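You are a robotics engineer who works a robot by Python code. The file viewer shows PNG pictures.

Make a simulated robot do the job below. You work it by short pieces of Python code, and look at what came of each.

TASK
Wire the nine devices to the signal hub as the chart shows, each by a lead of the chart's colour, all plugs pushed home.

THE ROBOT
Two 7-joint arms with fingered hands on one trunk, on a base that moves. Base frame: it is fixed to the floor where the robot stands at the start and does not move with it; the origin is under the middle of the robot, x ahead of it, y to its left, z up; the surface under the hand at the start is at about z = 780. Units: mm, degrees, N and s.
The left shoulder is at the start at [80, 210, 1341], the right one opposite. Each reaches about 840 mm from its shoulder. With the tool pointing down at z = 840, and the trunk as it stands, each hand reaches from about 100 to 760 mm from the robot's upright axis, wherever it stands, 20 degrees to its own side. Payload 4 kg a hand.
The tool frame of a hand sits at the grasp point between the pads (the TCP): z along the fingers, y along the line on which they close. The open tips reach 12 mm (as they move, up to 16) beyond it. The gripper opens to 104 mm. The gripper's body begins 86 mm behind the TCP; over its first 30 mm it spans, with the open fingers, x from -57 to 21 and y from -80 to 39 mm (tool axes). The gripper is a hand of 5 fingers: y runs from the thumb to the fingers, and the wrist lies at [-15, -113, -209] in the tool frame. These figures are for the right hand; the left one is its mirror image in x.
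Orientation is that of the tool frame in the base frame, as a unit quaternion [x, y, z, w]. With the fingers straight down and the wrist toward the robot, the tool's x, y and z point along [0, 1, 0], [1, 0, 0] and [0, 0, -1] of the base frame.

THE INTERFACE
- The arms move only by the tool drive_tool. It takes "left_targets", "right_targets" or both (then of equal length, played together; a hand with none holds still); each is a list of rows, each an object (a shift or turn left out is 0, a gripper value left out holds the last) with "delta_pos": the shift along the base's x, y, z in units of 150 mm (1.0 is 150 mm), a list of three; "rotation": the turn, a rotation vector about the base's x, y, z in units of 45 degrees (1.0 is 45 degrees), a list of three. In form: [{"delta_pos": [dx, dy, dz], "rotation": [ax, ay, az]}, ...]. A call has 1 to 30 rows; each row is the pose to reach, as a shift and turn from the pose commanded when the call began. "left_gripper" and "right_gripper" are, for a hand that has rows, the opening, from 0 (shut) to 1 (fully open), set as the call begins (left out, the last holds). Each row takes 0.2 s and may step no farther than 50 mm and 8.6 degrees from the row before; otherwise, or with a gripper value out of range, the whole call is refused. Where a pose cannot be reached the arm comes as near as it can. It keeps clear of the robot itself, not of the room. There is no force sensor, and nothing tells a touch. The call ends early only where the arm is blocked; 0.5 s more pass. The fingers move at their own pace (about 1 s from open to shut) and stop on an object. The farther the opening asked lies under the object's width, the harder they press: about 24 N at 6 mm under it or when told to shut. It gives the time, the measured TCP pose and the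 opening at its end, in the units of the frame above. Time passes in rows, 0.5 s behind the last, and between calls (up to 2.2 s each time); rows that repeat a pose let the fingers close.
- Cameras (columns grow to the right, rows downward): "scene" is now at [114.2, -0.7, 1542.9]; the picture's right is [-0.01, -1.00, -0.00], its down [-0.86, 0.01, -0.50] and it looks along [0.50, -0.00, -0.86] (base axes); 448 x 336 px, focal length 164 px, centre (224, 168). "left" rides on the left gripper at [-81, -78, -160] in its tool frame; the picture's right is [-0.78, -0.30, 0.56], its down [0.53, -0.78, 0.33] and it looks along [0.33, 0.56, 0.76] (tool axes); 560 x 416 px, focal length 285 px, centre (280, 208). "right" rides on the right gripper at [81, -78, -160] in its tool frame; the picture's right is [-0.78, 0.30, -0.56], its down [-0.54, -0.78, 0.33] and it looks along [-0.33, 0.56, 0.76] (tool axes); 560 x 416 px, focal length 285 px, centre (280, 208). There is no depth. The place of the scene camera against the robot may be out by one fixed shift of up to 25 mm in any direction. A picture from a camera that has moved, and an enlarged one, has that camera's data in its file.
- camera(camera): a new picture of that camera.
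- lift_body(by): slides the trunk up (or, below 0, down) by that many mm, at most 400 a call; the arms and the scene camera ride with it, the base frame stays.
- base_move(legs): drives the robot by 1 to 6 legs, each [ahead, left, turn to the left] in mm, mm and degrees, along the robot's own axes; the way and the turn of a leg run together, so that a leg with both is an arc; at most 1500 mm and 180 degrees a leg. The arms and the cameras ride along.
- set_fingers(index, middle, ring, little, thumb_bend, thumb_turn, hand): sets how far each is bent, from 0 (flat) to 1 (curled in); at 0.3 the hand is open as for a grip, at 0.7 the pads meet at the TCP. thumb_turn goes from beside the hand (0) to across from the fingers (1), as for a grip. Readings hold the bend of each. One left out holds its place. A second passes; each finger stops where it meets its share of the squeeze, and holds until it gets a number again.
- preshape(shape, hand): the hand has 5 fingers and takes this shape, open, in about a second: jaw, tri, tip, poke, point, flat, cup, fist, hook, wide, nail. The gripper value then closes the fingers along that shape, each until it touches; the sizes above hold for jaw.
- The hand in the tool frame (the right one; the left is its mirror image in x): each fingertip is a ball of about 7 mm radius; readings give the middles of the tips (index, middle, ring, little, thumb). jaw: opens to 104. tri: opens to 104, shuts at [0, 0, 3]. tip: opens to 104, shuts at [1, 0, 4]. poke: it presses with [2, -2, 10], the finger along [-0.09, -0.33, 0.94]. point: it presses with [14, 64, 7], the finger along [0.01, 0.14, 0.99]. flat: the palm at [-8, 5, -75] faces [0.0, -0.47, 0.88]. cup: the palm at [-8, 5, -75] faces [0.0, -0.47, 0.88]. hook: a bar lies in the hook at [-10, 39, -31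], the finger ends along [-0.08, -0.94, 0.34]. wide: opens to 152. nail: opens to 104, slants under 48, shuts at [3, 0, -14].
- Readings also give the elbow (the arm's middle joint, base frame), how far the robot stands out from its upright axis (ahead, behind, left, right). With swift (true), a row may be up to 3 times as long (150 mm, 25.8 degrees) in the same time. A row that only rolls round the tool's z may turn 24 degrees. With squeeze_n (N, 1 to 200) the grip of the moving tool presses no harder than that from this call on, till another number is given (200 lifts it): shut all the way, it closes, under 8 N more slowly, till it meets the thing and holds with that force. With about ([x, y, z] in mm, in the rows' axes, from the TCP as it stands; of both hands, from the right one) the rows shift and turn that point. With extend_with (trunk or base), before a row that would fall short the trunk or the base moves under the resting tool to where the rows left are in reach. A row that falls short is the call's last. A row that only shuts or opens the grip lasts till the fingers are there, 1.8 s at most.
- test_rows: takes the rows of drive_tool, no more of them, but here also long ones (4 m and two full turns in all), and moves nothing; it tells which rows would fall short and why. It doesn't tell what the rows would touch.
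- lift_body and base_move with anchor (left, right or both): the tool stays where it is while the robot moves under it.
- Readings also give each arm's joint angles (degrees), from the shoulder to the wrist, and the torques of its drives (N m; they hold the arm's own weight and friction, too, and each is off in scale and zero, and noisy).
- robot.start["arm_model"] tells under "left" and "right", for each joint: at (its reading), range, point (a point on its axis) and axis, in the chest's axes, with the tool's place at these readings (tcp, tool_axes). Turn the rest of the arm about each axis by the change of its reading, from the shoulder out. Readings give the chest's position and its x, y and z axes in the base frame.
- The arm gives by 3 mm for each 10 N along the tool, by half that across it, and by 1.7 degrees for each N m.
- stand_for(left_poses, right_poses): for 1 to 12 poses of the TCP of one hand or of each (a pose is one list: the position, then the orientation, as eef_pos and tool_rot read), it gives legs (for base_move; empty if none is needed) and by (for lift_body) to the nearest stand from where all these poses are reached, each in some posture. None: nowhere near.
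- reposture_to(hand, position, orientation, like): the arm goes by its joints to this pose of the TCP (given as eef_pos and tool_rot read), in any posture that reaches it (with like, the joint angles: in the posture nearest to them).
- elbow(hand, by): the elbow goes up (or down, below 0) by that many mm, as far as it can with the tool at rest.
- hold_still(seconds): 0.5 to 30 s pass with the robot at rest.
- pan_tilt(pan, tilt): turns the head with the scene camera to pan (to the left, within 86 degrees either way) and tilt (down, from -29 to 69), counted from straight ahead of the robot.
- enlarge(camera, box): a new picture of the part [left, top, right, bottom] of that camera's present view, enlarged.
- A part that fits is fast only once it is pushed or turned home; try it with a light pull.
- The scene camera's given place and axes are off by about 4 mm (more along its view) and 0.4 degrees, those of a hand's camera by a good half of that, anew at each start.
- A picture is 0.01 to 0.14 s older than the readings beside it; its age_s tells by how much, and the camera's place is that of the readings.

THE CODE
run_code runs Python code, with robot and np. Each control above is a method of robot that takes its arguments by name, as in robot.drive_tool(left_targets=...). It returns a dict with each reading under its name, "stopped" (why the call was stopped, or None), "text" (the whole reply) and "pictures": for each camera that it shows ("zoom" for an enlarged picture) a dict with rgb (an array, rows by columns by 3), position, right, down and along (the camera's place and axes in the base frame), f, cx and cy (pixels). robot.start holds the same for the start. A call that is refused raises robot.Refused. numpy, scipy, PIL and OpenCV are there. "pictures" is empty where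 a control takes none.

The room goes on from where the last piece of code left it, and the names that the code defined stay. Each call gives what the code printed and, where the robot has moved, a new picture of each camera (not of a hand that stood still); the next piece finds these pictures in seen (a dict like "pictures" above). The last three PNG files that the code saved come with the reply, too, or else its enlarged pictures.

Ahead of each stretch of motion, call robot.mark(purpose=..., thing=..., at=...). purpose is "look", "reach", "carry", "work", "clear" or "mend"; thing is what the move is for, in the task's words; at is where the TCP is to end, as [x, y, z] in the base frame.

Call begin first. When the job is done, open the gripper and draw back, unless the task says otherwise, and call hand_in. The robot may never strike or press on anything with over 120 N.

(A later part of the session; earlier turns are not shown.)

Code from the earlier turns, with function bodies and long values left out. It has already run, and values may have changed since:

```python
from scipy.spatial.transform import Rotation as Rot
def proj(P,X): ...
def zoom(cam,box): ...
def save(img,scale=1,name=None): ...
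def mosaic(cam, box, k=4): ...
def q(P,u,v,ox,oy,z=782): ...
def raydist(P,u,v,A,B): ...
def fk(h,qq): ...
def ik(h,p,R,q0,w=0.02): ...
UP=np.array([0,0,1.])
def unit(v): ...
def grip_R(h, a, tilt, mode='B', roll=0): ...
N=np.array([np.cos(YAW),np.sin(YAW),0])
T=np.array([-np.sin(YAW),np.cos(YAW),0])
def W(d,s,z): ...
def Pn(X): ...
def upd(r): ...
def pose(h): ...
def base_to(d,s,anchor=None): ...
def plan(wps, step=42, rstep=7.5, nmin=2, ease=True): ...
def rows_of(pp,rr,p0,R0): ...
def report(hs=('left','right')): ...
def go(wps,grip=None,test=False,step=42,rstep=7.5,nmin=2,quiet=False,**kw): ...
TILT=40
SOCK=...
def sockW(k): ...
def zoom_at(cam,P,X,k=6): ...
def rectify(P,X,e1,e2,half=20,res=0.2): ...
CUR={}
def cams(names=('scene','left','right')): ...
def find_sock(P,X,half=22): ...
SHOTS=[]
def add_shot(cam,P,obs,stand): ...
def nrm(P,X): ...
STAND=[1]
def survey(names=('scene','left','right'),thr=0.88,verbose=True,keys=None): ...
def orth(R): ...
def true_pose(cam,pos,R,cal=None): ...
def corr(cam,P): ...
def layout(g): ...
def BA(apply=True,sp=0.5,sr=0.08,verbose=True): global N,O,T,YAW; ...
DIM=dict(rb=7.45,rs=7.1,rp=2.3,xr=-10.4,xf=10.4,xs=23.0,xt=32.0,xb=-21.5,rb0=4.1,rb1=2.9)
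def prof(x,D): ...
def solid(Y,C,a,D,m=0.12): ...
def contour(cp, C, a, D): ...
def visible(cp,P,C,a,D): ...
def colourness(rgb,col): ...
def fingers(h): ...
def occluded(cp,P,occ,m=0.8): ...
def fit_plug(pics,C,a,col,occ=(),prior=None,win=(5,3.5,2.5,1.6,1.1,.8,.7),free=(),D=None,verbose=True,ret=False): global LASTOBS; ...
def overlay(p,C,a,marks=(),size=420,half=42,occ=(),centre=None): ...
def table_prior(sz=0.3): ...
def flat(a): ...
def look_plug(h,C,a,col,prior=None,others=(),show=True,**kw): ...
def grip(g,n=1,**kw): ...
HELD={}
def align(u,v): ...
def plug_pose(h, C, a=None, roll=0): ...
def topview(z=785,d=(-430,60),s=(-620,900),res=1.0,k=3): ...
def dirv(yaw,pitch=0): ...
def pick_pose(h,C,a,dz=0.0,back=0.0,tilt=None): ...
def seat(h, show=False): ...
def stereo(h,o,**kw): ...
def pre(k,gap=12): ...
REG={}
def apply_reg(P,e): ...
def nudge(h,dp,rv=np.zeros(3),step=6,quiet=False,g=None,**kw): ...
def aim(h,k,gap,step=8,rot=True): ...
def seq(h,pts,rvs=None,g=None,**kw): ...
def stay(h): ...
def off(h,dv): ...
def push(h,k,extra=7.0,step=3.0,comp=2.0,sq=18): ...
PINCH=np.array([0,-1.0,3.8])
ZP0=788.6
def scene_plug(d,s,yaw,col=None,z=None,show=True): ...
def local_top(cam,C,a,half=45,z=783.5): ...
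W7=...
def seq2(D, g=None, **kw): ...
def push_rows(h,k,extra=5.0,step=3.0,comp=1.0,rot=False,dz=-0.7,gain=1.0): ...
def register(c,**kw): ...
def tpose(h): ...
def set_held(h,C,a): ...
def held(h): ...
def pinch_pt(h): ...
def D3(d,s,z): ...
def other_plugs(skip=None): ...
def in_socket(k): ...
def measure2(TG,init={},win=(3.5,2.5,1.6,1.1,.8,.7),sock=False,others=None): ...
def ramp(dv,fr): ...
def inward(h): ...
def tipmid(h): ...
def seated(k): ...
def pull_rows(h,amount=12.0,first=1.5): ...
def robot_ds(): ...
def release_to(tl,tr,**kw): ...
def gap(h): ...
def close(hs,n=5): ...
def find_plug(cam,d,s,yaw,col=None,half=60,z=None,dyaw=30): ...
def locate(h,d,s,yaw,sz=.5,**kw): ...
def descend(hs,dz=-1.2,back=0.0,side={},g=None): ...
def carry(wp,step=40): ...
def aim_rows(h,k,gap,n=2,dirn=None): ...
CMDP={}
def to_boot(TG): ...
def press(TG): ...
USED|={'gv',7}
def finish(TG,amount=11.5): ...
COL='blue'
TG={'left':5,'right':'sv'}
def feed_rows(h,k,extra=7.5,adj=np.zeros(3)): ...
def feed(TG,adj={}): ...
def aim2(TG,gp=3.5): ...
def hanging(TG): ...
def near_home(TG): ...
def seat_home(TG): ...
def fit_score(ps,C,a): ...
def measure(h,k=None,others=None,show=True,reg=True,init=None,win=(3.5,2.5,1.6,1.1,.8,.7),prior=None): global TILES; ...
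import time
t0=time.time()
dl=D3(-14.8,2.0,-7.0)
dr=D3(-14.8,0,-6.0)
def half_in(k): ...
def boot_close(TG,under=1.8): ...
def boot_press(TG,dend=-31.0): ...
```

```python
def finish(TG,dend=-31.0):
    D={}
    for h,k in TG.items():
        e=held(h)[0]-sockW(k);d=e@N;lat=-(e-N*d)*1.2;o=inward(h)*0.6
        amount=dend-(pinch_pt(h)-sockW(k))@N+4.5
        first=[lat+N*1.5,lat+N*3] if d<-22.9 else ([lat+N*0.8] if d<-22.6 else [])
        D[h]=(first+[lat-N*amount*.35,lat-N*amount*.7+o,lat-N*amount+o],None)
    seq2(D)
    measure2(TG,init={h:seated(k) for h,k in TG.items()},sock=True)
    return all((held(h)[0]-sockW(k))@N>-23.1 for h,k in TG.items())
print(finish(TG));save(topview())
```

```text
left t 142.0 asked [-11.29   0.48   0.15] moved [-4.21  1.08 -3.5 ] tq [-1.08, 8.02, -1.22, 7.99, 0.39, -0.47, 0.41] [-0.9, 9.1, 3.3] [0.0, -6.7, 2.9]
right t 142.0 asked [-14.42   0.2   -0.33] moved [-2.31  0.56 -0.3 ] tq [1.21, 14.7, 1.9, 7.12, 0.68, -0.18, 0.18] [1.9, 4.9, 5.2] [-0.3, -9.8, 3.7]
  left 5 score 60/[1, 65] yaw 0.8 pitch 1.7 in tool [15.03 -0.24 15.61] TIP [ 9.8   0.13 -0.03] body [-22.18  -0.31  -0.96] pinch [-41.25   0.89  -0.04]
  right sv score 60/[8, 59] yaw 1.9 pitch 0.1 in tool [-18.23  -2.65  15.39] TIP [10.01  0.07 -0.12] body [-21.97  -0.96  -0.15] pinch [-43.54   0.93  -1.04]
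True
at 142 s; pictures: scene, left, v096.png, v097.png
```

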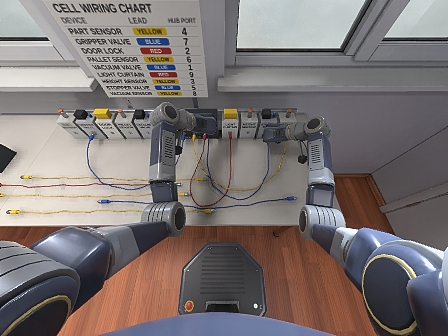

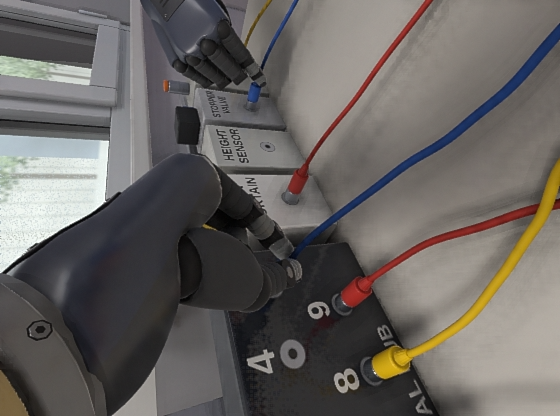

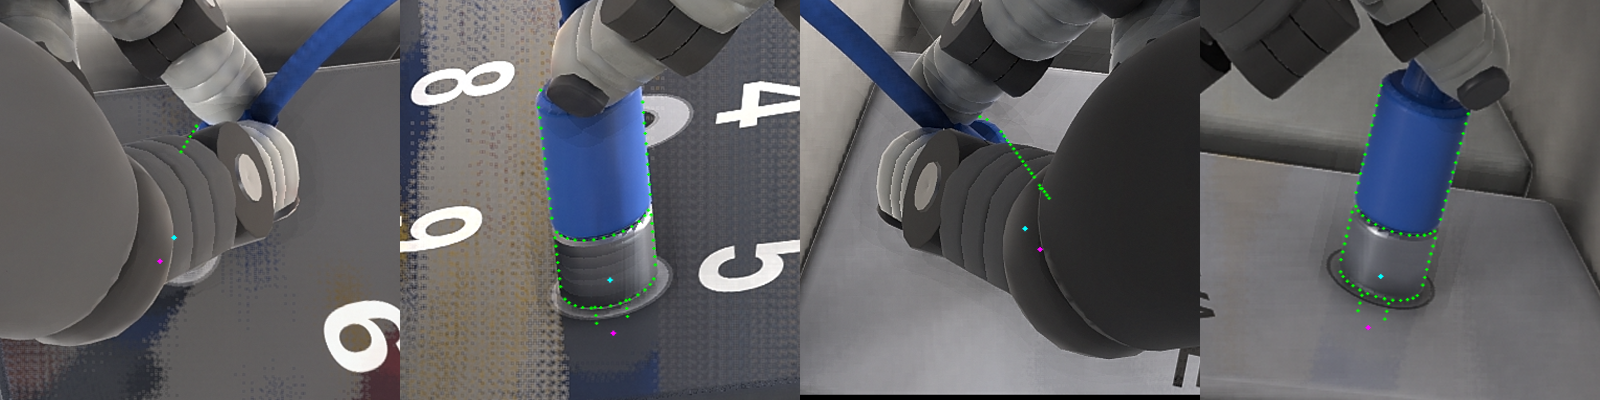

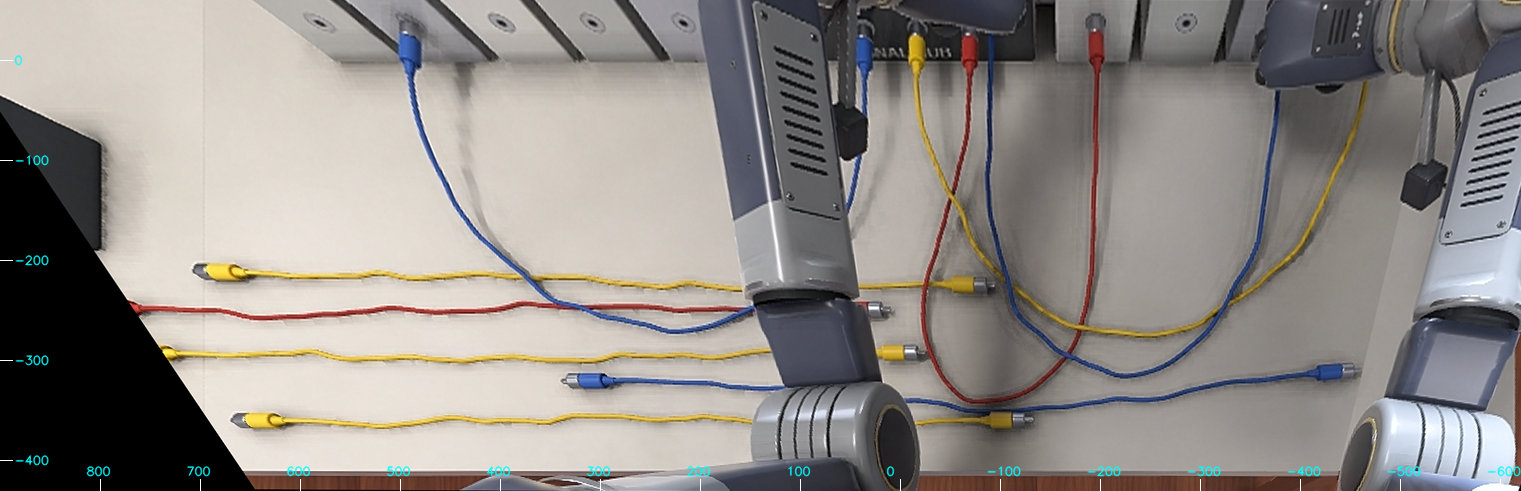

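```python
COL='yellow'
SB=372;sh=T*(SB-robot_ds()[1])
pl,Rl=pick_pose('left',W(-293,748,ZP0),T);pr,Rr=pick_pose('right',W(-293,5,ZP0),-T)
robot.mark(purpose='clear',thing='second blue lead',at=(pl+UP*80-sh).tolist())
def release_to(tl,tr,mid=None,**kw):
    wp={'left':[off('left',UP*1),off('left',UP*32-N*16)]+([mid[0]] if mid else [])+[tl],'right':[off('right',UP*1),off('right',UP*32-N*16)]+([mid[1]] if mid else [])+[tr]}
    t=go(wp,test=True)
    if 'every row' in t['text']: return go(wp,grip={'left':0.25,'right':0.25},**kw)
r=release_to((pl+UP*80-sh,Rl),(pr+UP*80-sh,Rr))
if r:
    robot.mark(purpose='reach',thing='second yellow lead',at=pl.tolist())
    r=base_to(-660,SB);STAND[0]+=1
    tl=locate('left',-293,748,90,half=24)+locate('right',-293,5,-90,half=24);save(np.hstack(tl))
```

```text
15 rows: every row is in reach
left fingertips at the last pose, as now bent (base frame): [[441.0, 152.0, 868.0], [425.0, 125.0, 919.0], [423.0, 132.0, 935.0], [423.0, 138.0, 946.0], [426.0, 155.0, 869.0]]
right fingertips at the last pose, as now bent (base frame): [[326.0, -581.0, 867.0], [324.0, -547.0, 923.0], [320.0, -555.0, 938.0], [318.0, -561.0, 949.0], [311.0, -579.0, 869.0]]
left t 146.1 dsz [-291.56  217.85  871.4 ] w 23.4 q [-25.0, -20.0, 30.0, 123.0, -24.0, -65.0, -12.0]
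right t 146.1 dsz [-292.43 -520.34  872.5 ] w 23.3 q [27.0, -17.0, -14.0, 123.0, -27.0, -60.0, -26.0]
  err left [ 0.44 -1.12 -0.11] [ 0.18  0.23 -0.14]
  err right [-0.43 -1.2   0.99] [ 0.11  0.16 -0.2 ]
base [-668.57  381.33] -8.5
found 0.96 [-295.   738.   788.6]
fit n [74] rms 0.38 C [-294.61  739.55  788.21] yaw 90.1 pitch -0.2 sd [0.28 0.38 0.4  0.13 0.16] {}
  in tool [-66.54   4.15  54.32] axis [0.764, 0.004, 0.645] tips [-0.2 19.6  4.5] [ -0.1 -20.8   2.8]
found 0.94 [-293.     5.   788.6]
fit n [70] rms 0.39 C [-292.79    4.57  788.6 ] yaw -89.5 pitch 0.2 sd [0.14 0.54 0.42 0.13 0.16] {}
  in tool [43.81  1.17 73.5 ] axis [-0.769, 0.005, 0.639] tips [-0.4 19.9  4.1] [ -0.9 -20.    3.2]
at 150 s; pictures: scene, right, left, v098.png
```

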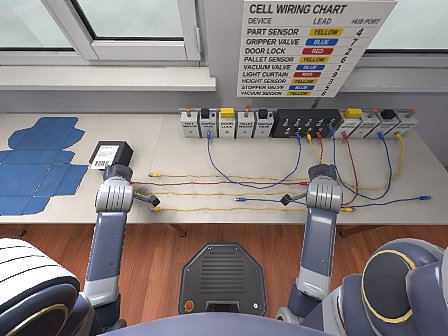

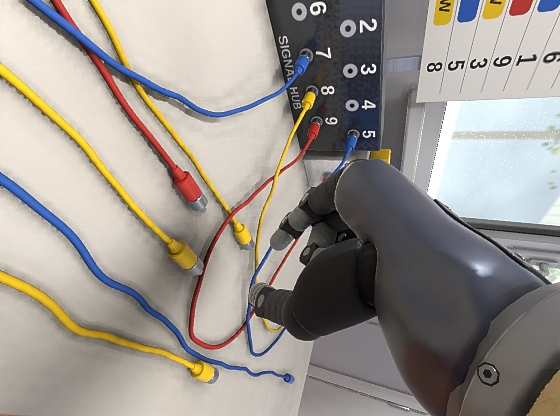

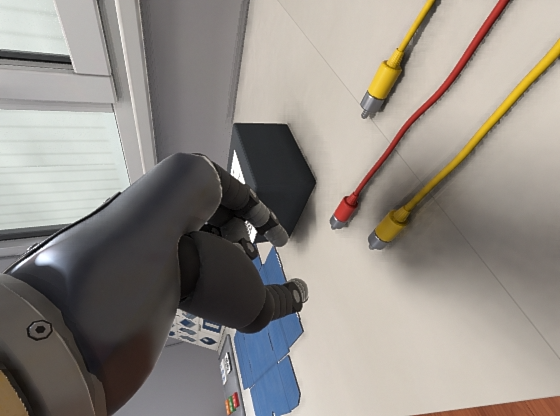

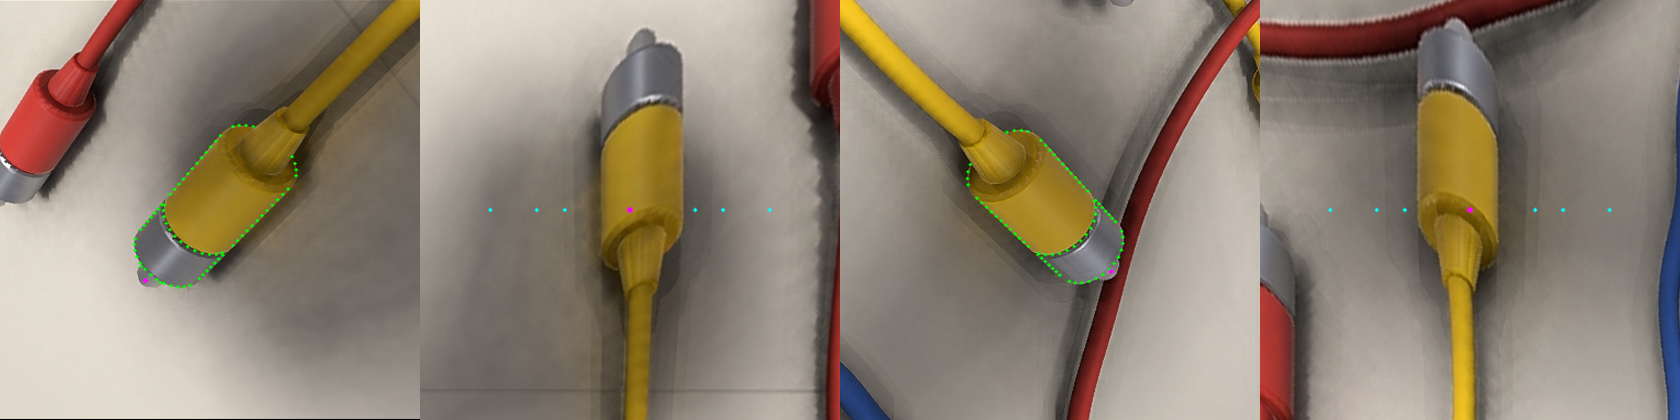

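```python
tiles=descend(['left','right'],back=2.0,dz=-0.8)
tiles+=close(['left','right'],n=4);save(np.hstack(tiles))
TG={'left':'pal','right':6}
Cl,al=held('left');Cr,ar=held('right')
wp={'left':[plug_pose('left',Cl+UP*25-T*3,al),plug_pose('left',W(-245,690,950),dirv(60,8)),plug_pose('left',W(-195,480,1060),dirv(20,15)),plug_pose('left',W(-170,300,1060),dirv(0,15)),plug_pose('left',W(-95,279,900),dirv(0,6)),plug_pose('left',pre('pal',13))],
    'right':[plug_pose('right',Cr+UP*25+T*3,ar),plug_pose('right',W(-245,20,950),dirv(-60,8)),plug_pose('right',W(-195,55,1055),dirv(-20,15)),plug_pose('right',W(-170,72,1055),dirv(0,15)),plug_pose('right',W(-95,75,895),dirv(0,6)),plug_pose('right',pre(6,13))]}
t=go(wp,test=True)
```

```text
left t 151.3 dsz [-293.43  732.94  790.9 ] w 25.8 q [-25.0, -23.0, 21.0, 110.0, -36.0, -55.0, 6.0]
right t 151.3 dsz [-291.73    7.88  791.4 ] w 24.7 q [28.0, -20.0, -11.0, 109.0, -31.0, -42.0, -20.0]
  err left [ 0.17 -2.18  0.56] [ 0.19 -0.18 -0.08]
  err right [ 0.1  -1.15  0.7 ] [-0.05 -0.01 -0.23]
fit n [51] rms 0.34 C [-293.77  741.08  787.7 ] yaw 89.8 pitch 0.1 sd [0.77 1.11 0.52 0.25 0.22] {}
  in tool [ 4.18 -0.36  7.69] axis [0.767, 0.004, 0.641] tips [-0.2 19.6  4.5] [  1.3 -21.    2.2]
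  pinch - plug [-0.65 -5.7   0.29]  vs earlier [ 0.19 -4.17 -0.23]
fit n [69] rms 0.49 C [-291.94    5.09  787.62] yaw -88.1 pitch -0.5 sd [0.33 1.13 0.47 0.22 0.21] {}
  in tool [ 0.31 -0.23  4.68] axis [-0.757, 0.029, 0.652] tips [-0.4 19.9  4.1] [ -0.8 -21.9   3.1]
  pinch - plug [-0.78  0.33  0.88]  vs earlier [ 0.07  0.85 -0.11]
left t 152.6 dsz [-294.21  732.11  792.  ] w 9.0 q [-25.0, -23.0, 21.0, 110.0, -36.0, -55.0, 6.0]
right t 152.6 dsz [-290.42    6.56  792.9 ] w 6.1 q [28.0, -20.0, -11.0, 109.0, -31.0, -42.0, -20.0]
fit n [32] rms 0.32 C [-294.75  740.72  787.38] yaw 88.7 pitch -0.9 sd [1.08 1.52 0.72 0.53 0.44] {}
  in tool [ 3.59 -0.59  9.09] axis [0.753, 0.02, 0.658] tips [-0.7 12.1  4.8] [  0.3 -12.6   3.3]
  gap 24.7
fit n [38] rms 0.48 C [-289.4     5.73  787.78] yaw -89.2 pitch -0.1 sd [0.51 1.54 0.65 0.43 0.36] {}
  in tool [2.68 0.98 4.45] axis [-0.761, 0.007, 0.649] tips [ 0.6 11.6  4.5] [  0.1 -12.9   2.5]
  gap 24.5
25 rows: every row is in reach
left fingertips at the last pose, as now bent (base frame): [[682.0, 163.0, 825.0], [659.0, 182.0, 874.0], [667.0, 184.0, 890.0], [672.0, 184.0, 901.0], [685.0, 187.0, 826.0]]
right fingertips at the last pose, as now bent (base frame): [[657.0, -14.0, 818.0], [628.0, -24.0, 868.0], [636.0, -28.0, 885.0], [641.0, -30.0, 896.0], [653.0, -38.0, 820.0]]
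at 153 s; pictures: scene, right, left, v099.png
```

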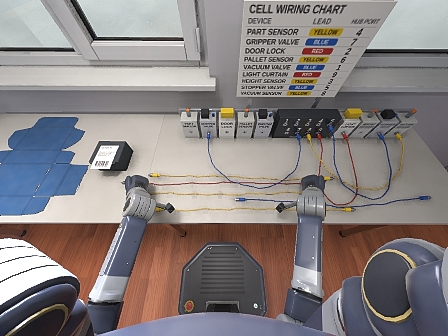

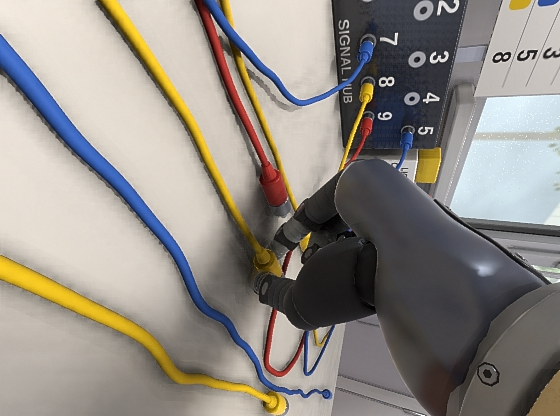

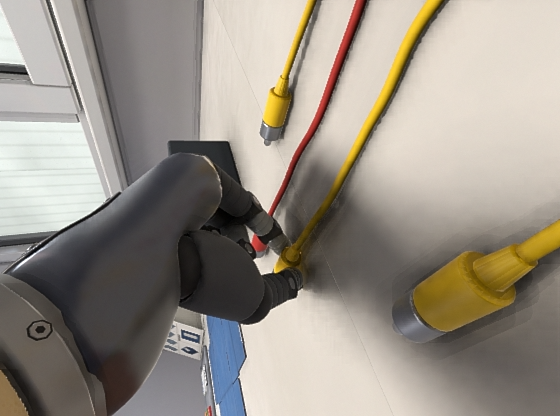

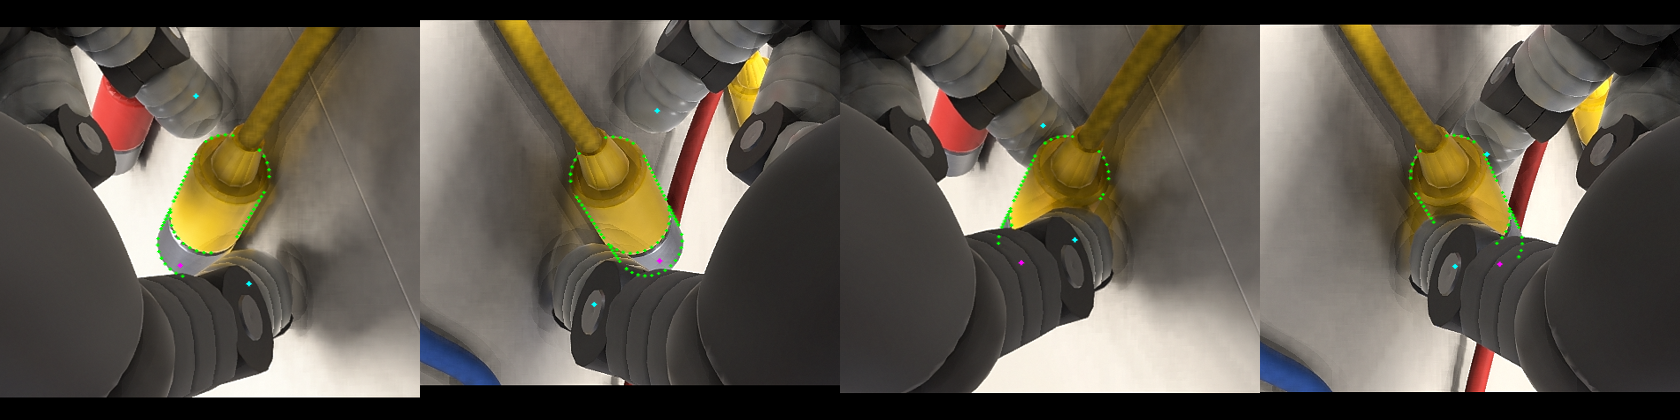

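```python
HELD['left']=(np.array([2.6,-0.6,8.3]),HELD['left'][1])
def lay_path(h,k,s_list,z_top=1060,d_top=-185,zs=None):
    sg=1 if h=='left' else -1;C,a=held(h);s_t=SOCK[k][0];zt=SOCK[k][1]
    return [plug_pose(h,C+UP*25-T*3*sg,a),plug_pose(h,W(s_list[0][0],s_list[0][1],s_list[0][2]),dirv(60*sg,8)),plug_pose(h,W(d_top-10,s_list[1],z_top),dirv(20*sg,14)),
            plug_pose(h,W(d_top+15,s_t+0.1*(s_list[1]-s_t),z_top),dirv(0,14)),plug_pose(h,W(-95,s_t,zt+70),dirv(0,6)),plug_pose(h,pre(k,13))]
wp={'left':lay_path('left','pal',[(-245,690,950),480]),'right':lay_path('right',6,[(-245,20,950),55])}
robot.mark(purpose='carry',thing='second yellow lead',at=wp['left'][-1][0].tolist())
if carry(wp):
    measure2(TG,win=W7);save(topview())
```

```text
25 rows: every row is in reach
left fingertips at the last pose, as now bent (base frame): [[679.0, 164.0, 825.0], [656.0, 182.0, 874.0], [664.0, 184.0, 890.0], [669.0, 185.0, 901.0], [682.0, 187.0, 826.0]]
right fingertips at the last pose, as now bent (base frame): [[657.0, -14.0, 818.0], [628.0, -24.0, 868.0], [636.0, -28.0, 885.0], [641.0, -30.0, 896.0], [653.0, -38.0, 820.0]]
left t 158.9 dsz [-51.71 278.41 829.6 ] w 8.2 q [-38.0, 38.0, 24.0, 58.0, 17.0, -51.0, -94.0]
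right t 158.9 dsz [-47.59  76.17 822.1 ] w 3.7 q [30.0, 38.0, -7.0, 55.0, 53.0, -80.0, -130.0]
  err left [ 0.44  1.64 -1.37] [0.45 0.42 0.2 ]
  err right [-1.15  0.46 -3.72] [-0.04  0.23 -0.15]
gaps 24.200000000000003 24.7
  left pal score 76/[34, 49] yaw -0.0 pitch 2.6 in tool [ 2.56 -2.17  7.11] TIP [-13.96   3.05  -0.04] body [-45.93   3.06  -1.47] pinch [-49.95   1.8   -0.42]
  right 6 score 63/[36, 37] yaw -2.4 pitch -1.2 in tool [ 1.86 -0.14  6.04] TIP [-13.06  -0.36  -5.01] body [-45.02   0.95  -4.33] pinch [-44.91   0.1   -1.42]
at 159 s; pictures: scene, right, left, v100.png, v101.png
```

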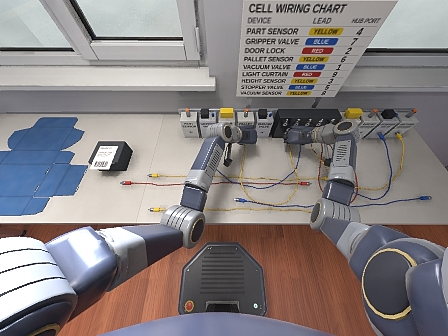

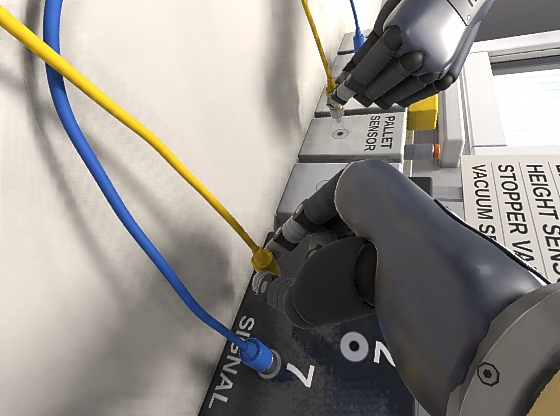

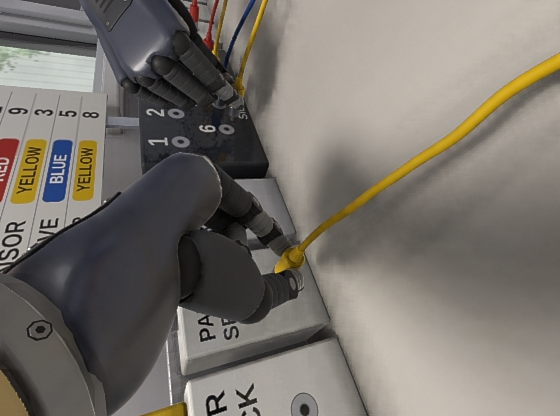

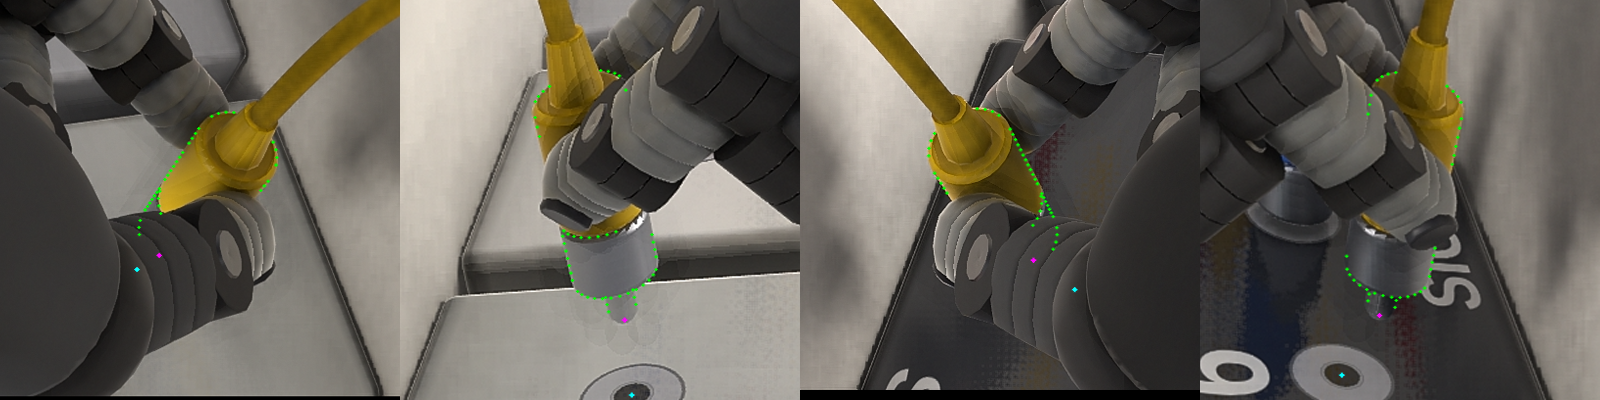

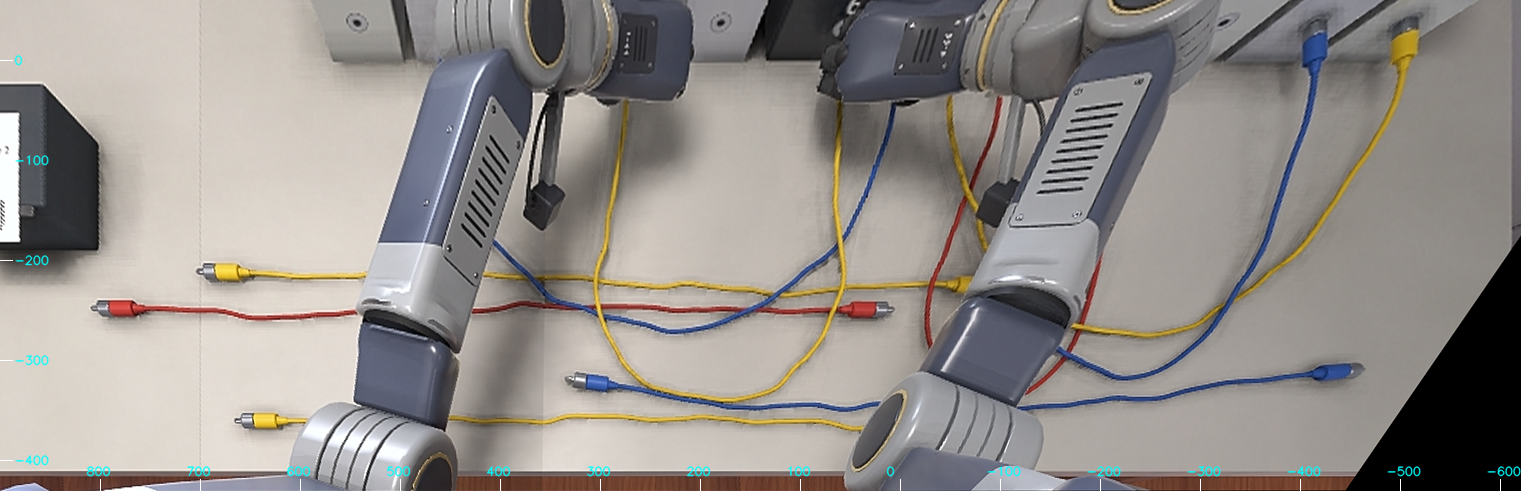

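```python
robot.mark(purpose='work',thing='yellow lead plugs into pallet sensor and hub port 6',at=(sockW('pal')-N*24+UP*4).tolist())
ok=aim2(TG) and feed(TG);print(ok)
```

```text
left t 160.0 asked [10.62 -3.07  1.75] moved [ 9.48 -1.81  2.4 ] tq [-1.05, 10.67, -1.29, 8.61, 0.3, 0.58, 0.23] [-1.3, 10.9, 3.1] [0.4, -13.3, 2.9]
right t 160.0 asked [ 9.39 -1.05  4.28] moved [7.15 0.88 5.9 ] tq [0.44, 18.11, 1.05, 6.8, 0.81, 0.12, 0.0] [0.6, 11.6, 4.5] [1.1, -13.1, 3.2]
  left pal score 78/[35, 51] yaw 0.6 pitch -0.3 in tool [ 1.47 -0.5   7.23] TIP [-4.5   0.53  0.43] body [-36.5    0.2    0.58] pinch [-39.68   0.6    2.55]
  right 6 score 67/[37, 43] yaw 0.7 pitch 0.7 in tool [ 0.46 -1.43  8.14] TIP [-3.55  1.63  1.08] body [-35.54   1.24   0.71] pinch [-37.9    1.62   4.39]
left t 161.7 asked [17.5   0.74 -0.95] moved [12.26 -1.49 -2.3 ] tq [1.39, 13.77, -0.76, 10.25, 0.01, 2.35, -0.14] [-0.7, 8.4, 2.5] [-1.2, -13.4, 2.7]
right t 161.7 asked [16.54 -2.32 -1.19] moved [13.53 -2.51 -2.8 ] tq [-0.2, 23.27, 2.33, 7.27, 1.28, 1.32, -0.44] [0.6, 11.6, 4.5] [3.2, -12.2, 2.8]
  left pal score 70/[33, 47] yaw -0.0 pitch 5.5 in tool [-1.84 -1.95  6.52] TIP [ 4.2   0.01 -0.2 ] body [-27.65   0.02  -3.24] pinch [-27.66  -0.96   0.04]
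  right 6 score 66/[38, 40] yaw 3.1 pitch 4.4 in tool [ 4.96 -1.89  4.43] TIP [ 4.45  0.61 -0.03] body [-27.41  -1.12  -2.48] pinch [-23.93  -0.08   1.08]
True
at 162 s; pictures: scene, right, left, v102.png, v103.png
```

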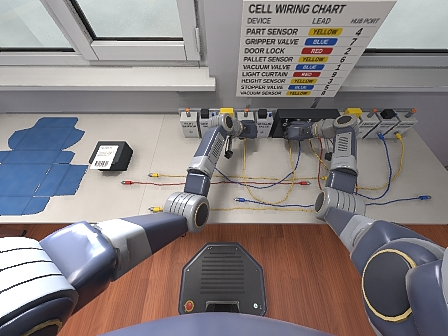

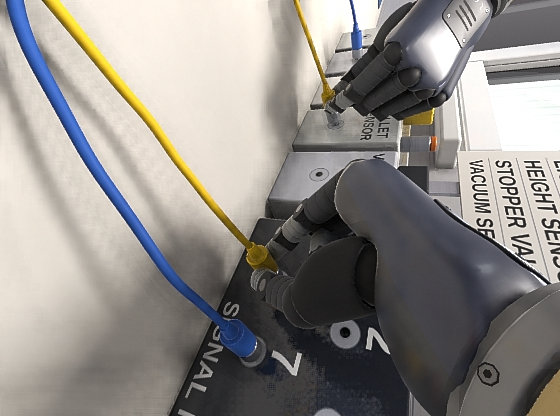

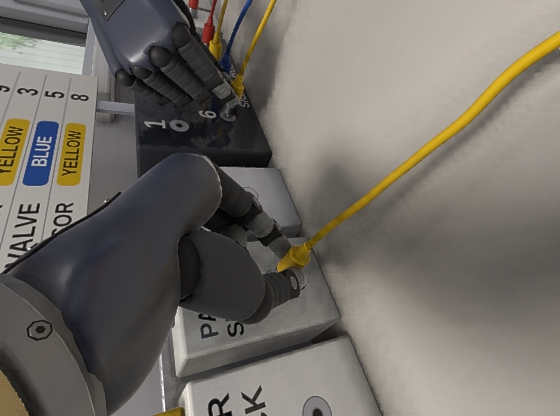

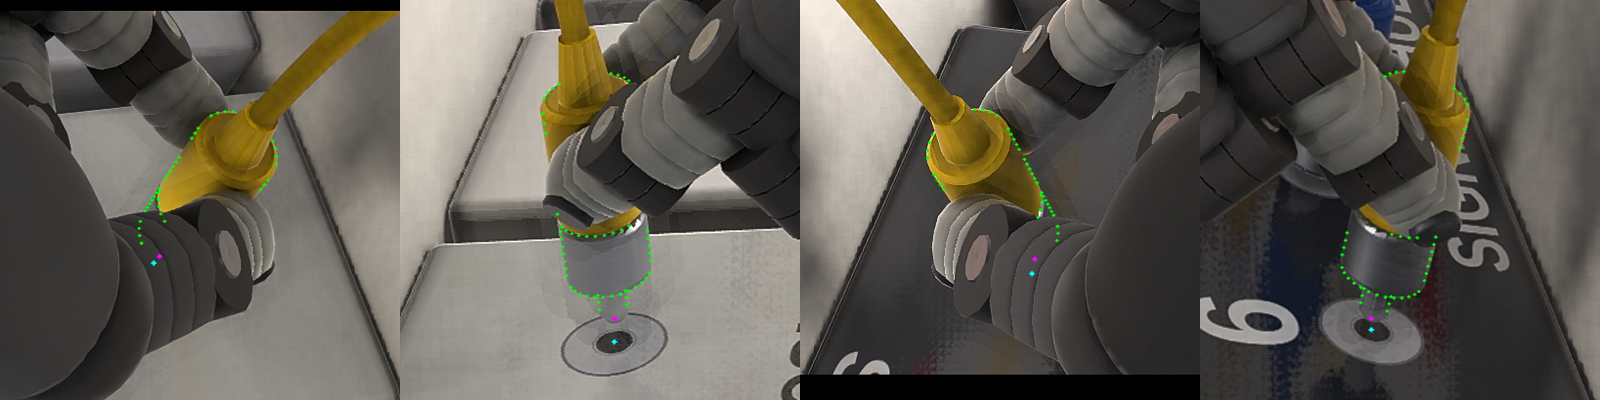

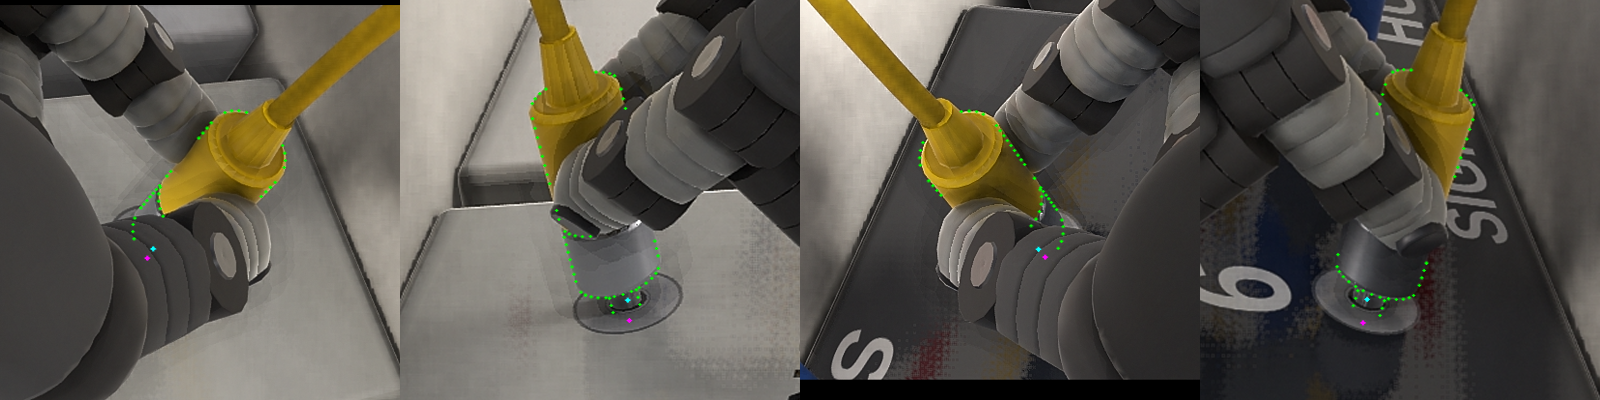

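```python
def to_boot(TG):
    D={}
    for h,k in TG.items():
        p,R=tpose(h);rv=Rot.from_matrix(grip_R(h,N,38)@R.T).as_rotvec()
        if np.degrees(np.linalg.norm(rv))<6: rv=rv*0
        Q=Rot.from_rotvec(rv).as_matrix();dv=sockW(k)+D3(-46.3,0,-5.2)-CMDP[h]-(Q@R@PINCH-R@PINCH)
        D[h]=([-N*6,dv*.65,dv],[rv*.15,rv*.6,rv]) if np.degrees(np.linalg.norm(rv))<17 else ([-N*6,dv*.45,dv*.75,dv],[rv*.1,rv*.4,rv*.7,rv])
    seq2(D,g=0.21,squeeze_n=10)
    measure2(TG,init={h:half_in(k) for h,k in TG.items()},sock=True)
def level(TG): return all(abs((held(h)[0]-sockW(k))@UP)<1.9 and abs((held(h)[0]-sockW(k))@T)<2.5 for h,k in TG.items())
def seat_home(TG):
    USED.update(TG.values())
    to_boot(TG)
    if not hanging(TG): print('not hanging');return False
    boot_close(TG,under=1.4)
    if not level(TG): print('not level');return False
    boot_press(TG)
    if not near_home(TG): print('not home');return False
    return finish(TG)
print(seat_home(TG))
```

```text
left t 162.8 asked [-24.12  -1.34  -6.8 ] moved [-18.82  -0.61  -8.  ] tq [-0.27, 11.04, -1.31, 8.15, 0.39, 0.59, 0.19] [-0.8, 17.1, 4.5] [-1.6, -18.9, 3.4]
right t 162.8 asked [-24.95   0.7   -8.4 ] moved [-21.57   0.89  -9.3 ] tq [0.33, 18.95, 1.31, 6.45, 0.94, 0.09, 0.04] [0.0, 19.1, 3.4] [1.6, -19.8, 3.0]
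  left pal score 63/[21, 46] yaw -1.8 pitch 5.6 in tool [17.48 -3.7  11.86] TIP [ 4.09 -0.01 -0.29] body [-27.74   0.99  -3.4 ] pinch [-46.62  -2.11  -6.85]
  right 6 score 72/[31, 51] yaw 1.3 pitch 4.5 in tool [-17.76  -2.17  11.64] TIP [4.52 0.49 0.04] body [-27.37  -0.24  -2.46] pinch [-46.19   0.21  -7.37]
left t 164.3 asked [-0.02  2.11  6.05] moved [-1.31  2.63  7.4 ] tq [-0.21, 11.45, -0.93, 8.35, 0.26, 0.56, 0.2] [-1.2, 7.5, 3.6] [0.1, -8.4, 2.9]
right t 164.3 asked [-0.12 -0.21  6.57] moved [ 0.73 -0.8   6.7 ] tq [0.39, 17.92, 1.34, 6.73, 1.02, 0.22, 0.02] [0.6, 9.8, 4.7] [-0.5, -8.8, 3.6]
  left pal score 61/[7, 61] yaw -1.4 pitch -1.4 in tool [17.07 -0.79 14.75] TIP [ 4.08 -0.02 -0.14] body [-27.9    0.79   0.66] pinch [-48.16   0.55  -0.14]
  right 6 score 53/[3, 59] yaw -0.2 pitch 0.5 in tool [-14.06  -0.31  14.01] TIP [ 4.29 -0.03 -0.07] body [-27.71   0.07  -0.35] pinch [-45.04  -1.22  -1.09]
left t 165.8 asked [17.16 -0.79 -0.62] moved [10.05 -1.62 -2.1 ] tq [2.77, 14.63, -0.32, 11.83, -0.34, 3.74, -0.28] [-2.8, 7.0, 3.7] [-2.5, -10.3, 2.1]
right t 165.8 asked [14.04 -0.07  0.8 ] moved [8.1  0.62 2.1 ] tq [-0.16, 25.03, 2.59, 7.67, 1.53, 1.91, -0.53] [1.7, 7.5, 4.9] [3.7, -7.7, 4.7]
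  left pal score 51/[8, 52] yaw 1.2 pitch 2.0 in tool [12.05 -0.95 12.82] TIP [ 9.65  0.08 -0.11] body [-22.33  -0.57  -1.21] pinch [-37.37  -0.74  -0.56]
  right 6 score 51/[2, 59] yaw -1.4 pitch 2.3 in tool [-9.79 -0.51 14.72] TIP [ 9.24 -0.31  0.21] body [-22.72   0.47  -1.08] pinch [-37.13  -0.56   1.52]
left t 167.1 asked [-10.87   0.08   1.46] moved [-0.96  0.36  1.8 ] tq [0.25, 11.06, -0.95, 9.36, 0.12, 1.06, 0.15] [-2.8, 7.0, 3.7] [-1.7, -8.5, 3.2]
right t 167.1 asked [-10.63   0.04   1.29] moved [-3.96 -1.91  2.3 ] tq [1.17, 16.41, 1.55, 5.93, 0.73, -0.28, 0.19] [1.7, 7.5, 4.9] [0.6, -8.4, 4.0]
  left pal score 51/[6, 54] yaw -1.6 pitch -0.3 in tool [14.29 -3.15 14.91] TIP [10.23 -0.29 -0.13] body [-21.76   0.6    0.04] pinch [-39.79  -1.91   0.93]
  right 6 score 52/[0, 62] yaw -2.0 pitch -1.6 in tool [-12.93   2.1   17.01] TIP [ 9.01 -0.03 -0.25] body [-22.96   1.08   0.64] pinch [-41.18  -2.65   2.95]
True
at 167 s; pictures: scene, right, left, v105.png, v106.png, v107.png
```

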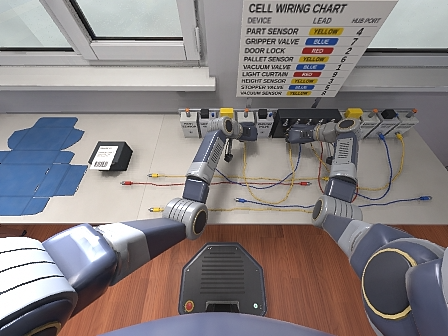

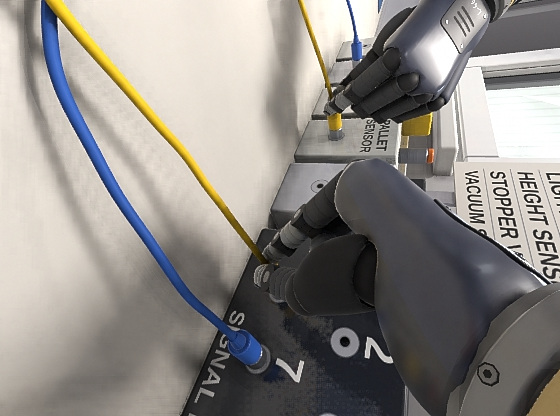

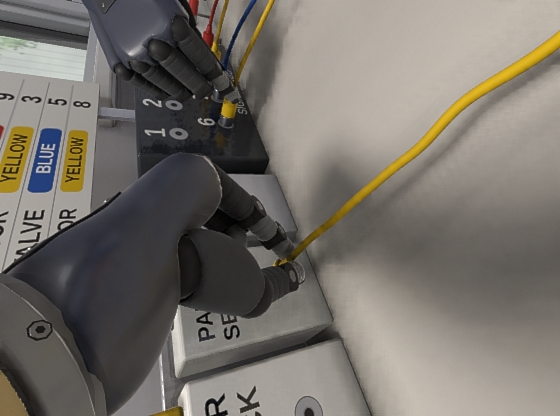

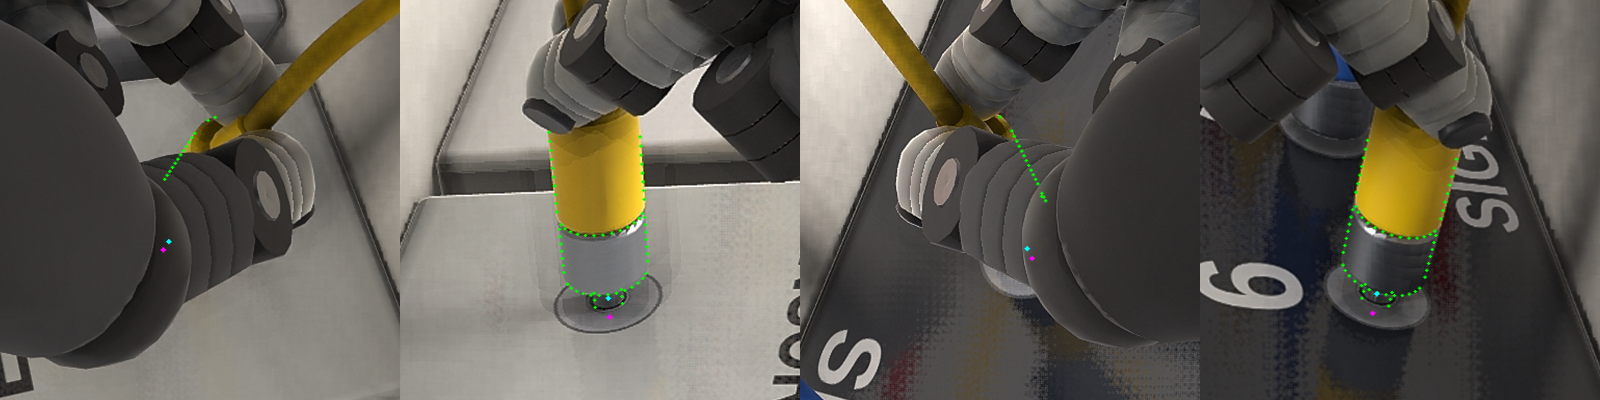

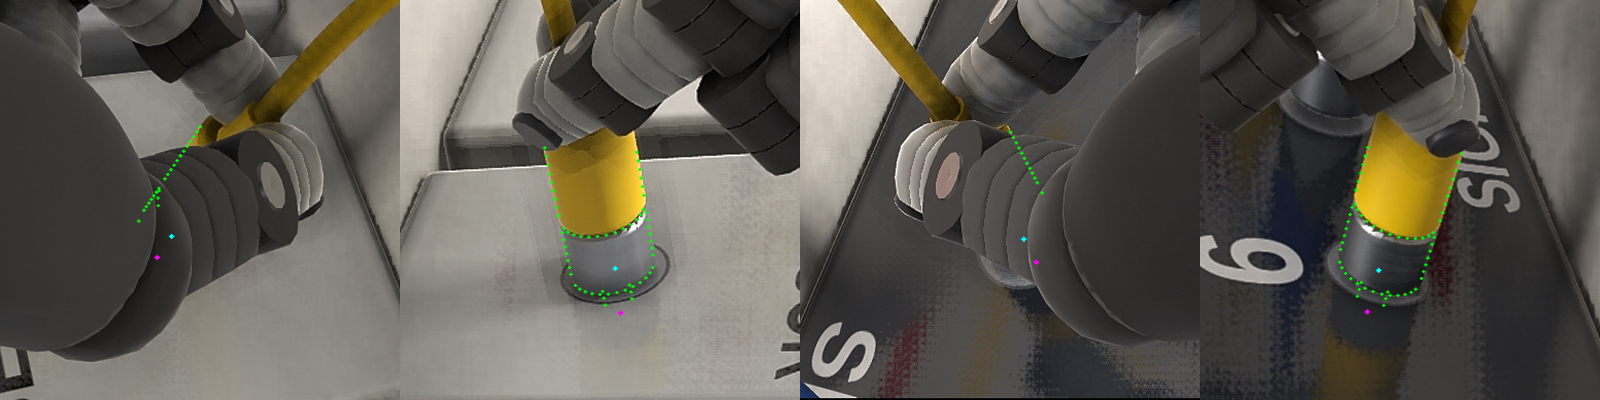

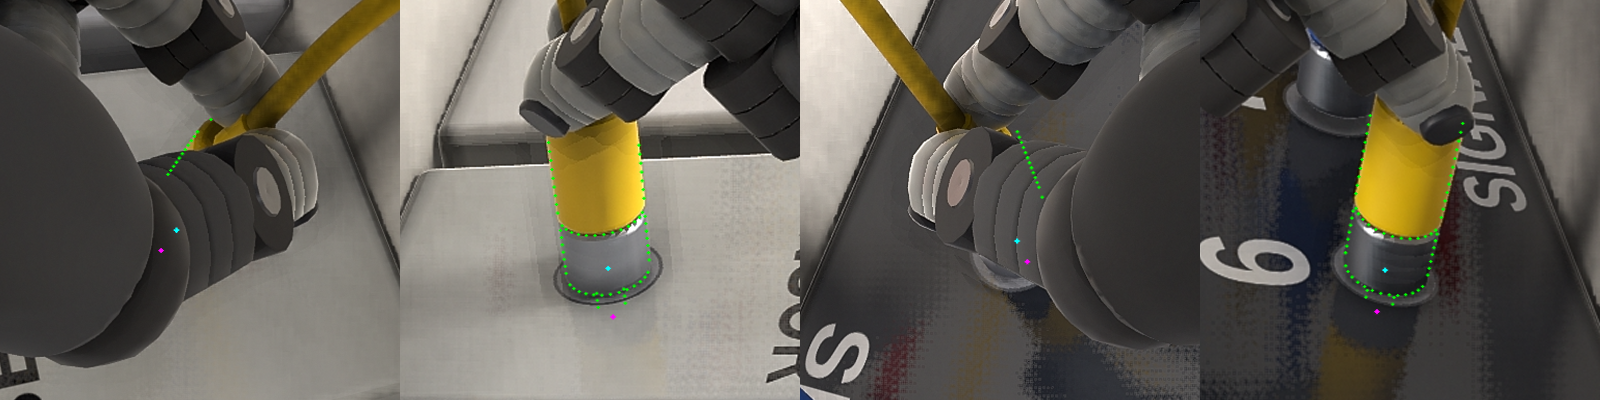

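```python
r=seq2({'left':([-N*5],None)})
measure2(TG,init={h:seated(k) for h,k in TG.items()},sock=True)
if all((held(h)[0]-sockW(k))@N>-23.1 for h,k in TG.items()):
    COL='red'
    pl,Rl=pick_pose('left',W(-250,778,ZP0),T);pr,Rr=pick_pose('right',W(-250,41,ZP0),-T)
    robot.mark(purpose='reach',thing='second red lead',at=pl.tolist())
    mid=((W(-170,560,890),grip_R('left',dirv(50),TILT)),(W(-170,50,890),grip_R('right',dirv(-50),TILT)))
    r=release_to((pl+UP*65,Rl),(pr+UP*65,Rr),mid)
    if r:
        tl=locate('left',-250,778,90,half=24)+locate('right',-250,41,-90,half=24);save(np.hstack(tl));save(topview())
```

```text
left t 167.8 asked [-5.  0.  0.] moved [-1.9   2.54  0.6 ] tq [-1.19, 9.59, -1.68, 8.15, 0.4, -0.5, 0.4] [-1.6, 7.4, 4.2] [-1.1, -8.4, 3.6]
  left pal score 60/[11, 57] yaw -2.5 pitch -2.0 in tool [14.98  0.26 14.5 ] TIP [ 9.69 -0.2  -0.56] body [-22.27   1.17   0.56] pinch [-40.7    1.98   0.71]
  right 6 score 53/[6, 55] yaw -15.5 pitch -5.2 in tool [-10.48   7.88   9.92] TIP [ 2.95  0.11 -0.21] body [-27.76   8.63   2.68] pinch [-39.47  -0.66   1.04]
at 168 s; pictures: scene, v108.png
```

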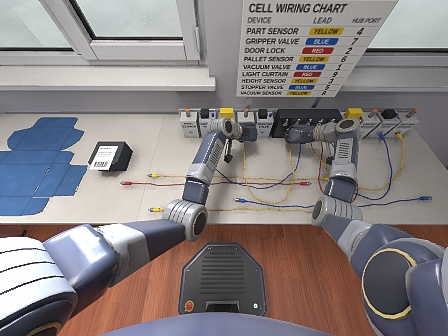

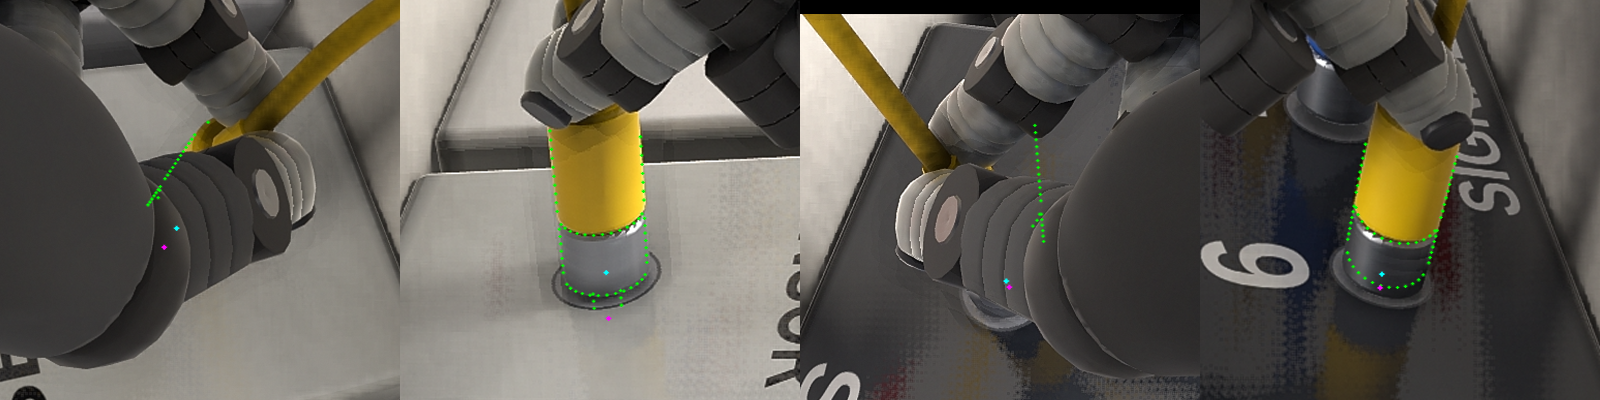

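```python
def in_socket(k):
    def f(C,a):
        t=((sockW(k)+N*3-C)@N)/(a@N);e=C+a*t-sockW(k);return [e@T/0.3,e@UP/0.4,(a@T)/0.025,(a@UP)/0.08]
    return f
measure2(TG,init={h:seated(k) for h,k in TG.items()},sock=True)
if all((held(h)[0]-sockW(k))@N>-23.1 for h,k in TG.items()):
    COL='red'
    pl,Rl=pick_pose('left',W(-250,778,ZP0),T);pr,Rr=pick_pose('right',W(-250,41,ZP0),-T)
    robot.mark(purpose='reach',thing='second red lead',at=pl.tolist())
    mid=((W(-170,560,890),grip_R('left',dirv(50),TILT)),(W(-170,50,890),grip_R('right',dirv(-50),TILT)))
    r=release_to((pl+UP*65,Rl),(pr+UP*65,Rr),mid)
    if r:
        tl=locate('left',-250,778,90,half=24)+locate('right',-250,41,-90,half=24);save(np.hstack(tl));save(topview())
```

```text
left pal score 58/[10, 57] yaw -2.0 pitch -1.8 in tool [15.01  0.29 14.55] TIP [ 9.76  0.03 -0.45] body [-22.21   1.14   0.53] pinch [-40.7    1.98   0.71]
  right 6 score 51/[0, 60] yaw -0.7 pitch -0.6 in tool [-12.46  -0.47  14.92] TIP [ 9.17  0.02 -0.28] body [-22.83   0.42   0.03] pinch [-39.47  -0.66   1.04]
17 rows: every row is in reach
left fingertips at the last pose, as now bent (base frame): [[561.0, 695.0, 852.0], [546.0, 665.0, 908.0], [546.0, 673.0, 923.0], [545.0, 679.0, 935.0], [546.0, 698.0, 854.0]]
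right fingertips at the last pose, as now bent (base frame): [[455.0, -32.0, 853.0], [449.0, 0.0, 905.0], [444.0, -7.0, 921.0], [443.0, -12.0, 933.0], [439.0, -29.0, 854.0]]
left t 172.2 dsz [-255.73  774.02  856.8 ] w 25.8 q [-34.0, -11.0, 44.0, 114.0, -22.0, -61.0, -17.0]
right t 172.2 dsz [-251.82   42.92  858.4 ] w 25.4 q [20.0, -9.0, -16.0, 114.0, -34.0, -64.0, -15.0]
  err left [-6.73 -1.54  0.29] [-0.11 -0.22 -0.05]
  err right [-2.82 -0.52  1.89] [-0.18  0.35  0.26]
found 0.98 [-250.   774.   788.6]
fit n [72] rms 0.39 C [-249.49  775.05  788.15] yaw 89.8 pitch -0.3 sd [0.33 0.48 0.41 0.14 0.16] {}
  in tool [-43.27   5.96  53.33] axis [0.764, 0.003, 0.645] tips [-0.2 20.1  3.9] [ -0.4 -20.8   3.2]
found 0.92 [-248.    43.   788.6]
fit n [69] rms 0.39 C [-248.47   41.11  788.22] yaw -90.3 pitch -0.1 sd [0.15 0.54 0.4  0.14 0.15] {}
  in tool [43.92  3.73 54.74] axis [-0.762, -0.009, 0.648] tips [ 0.2 20.2  3.8] [ -0.4 -21.3   2.1]
at 172 s; pictures: scene, right, left, v109.png, v110.png, v111.png
```

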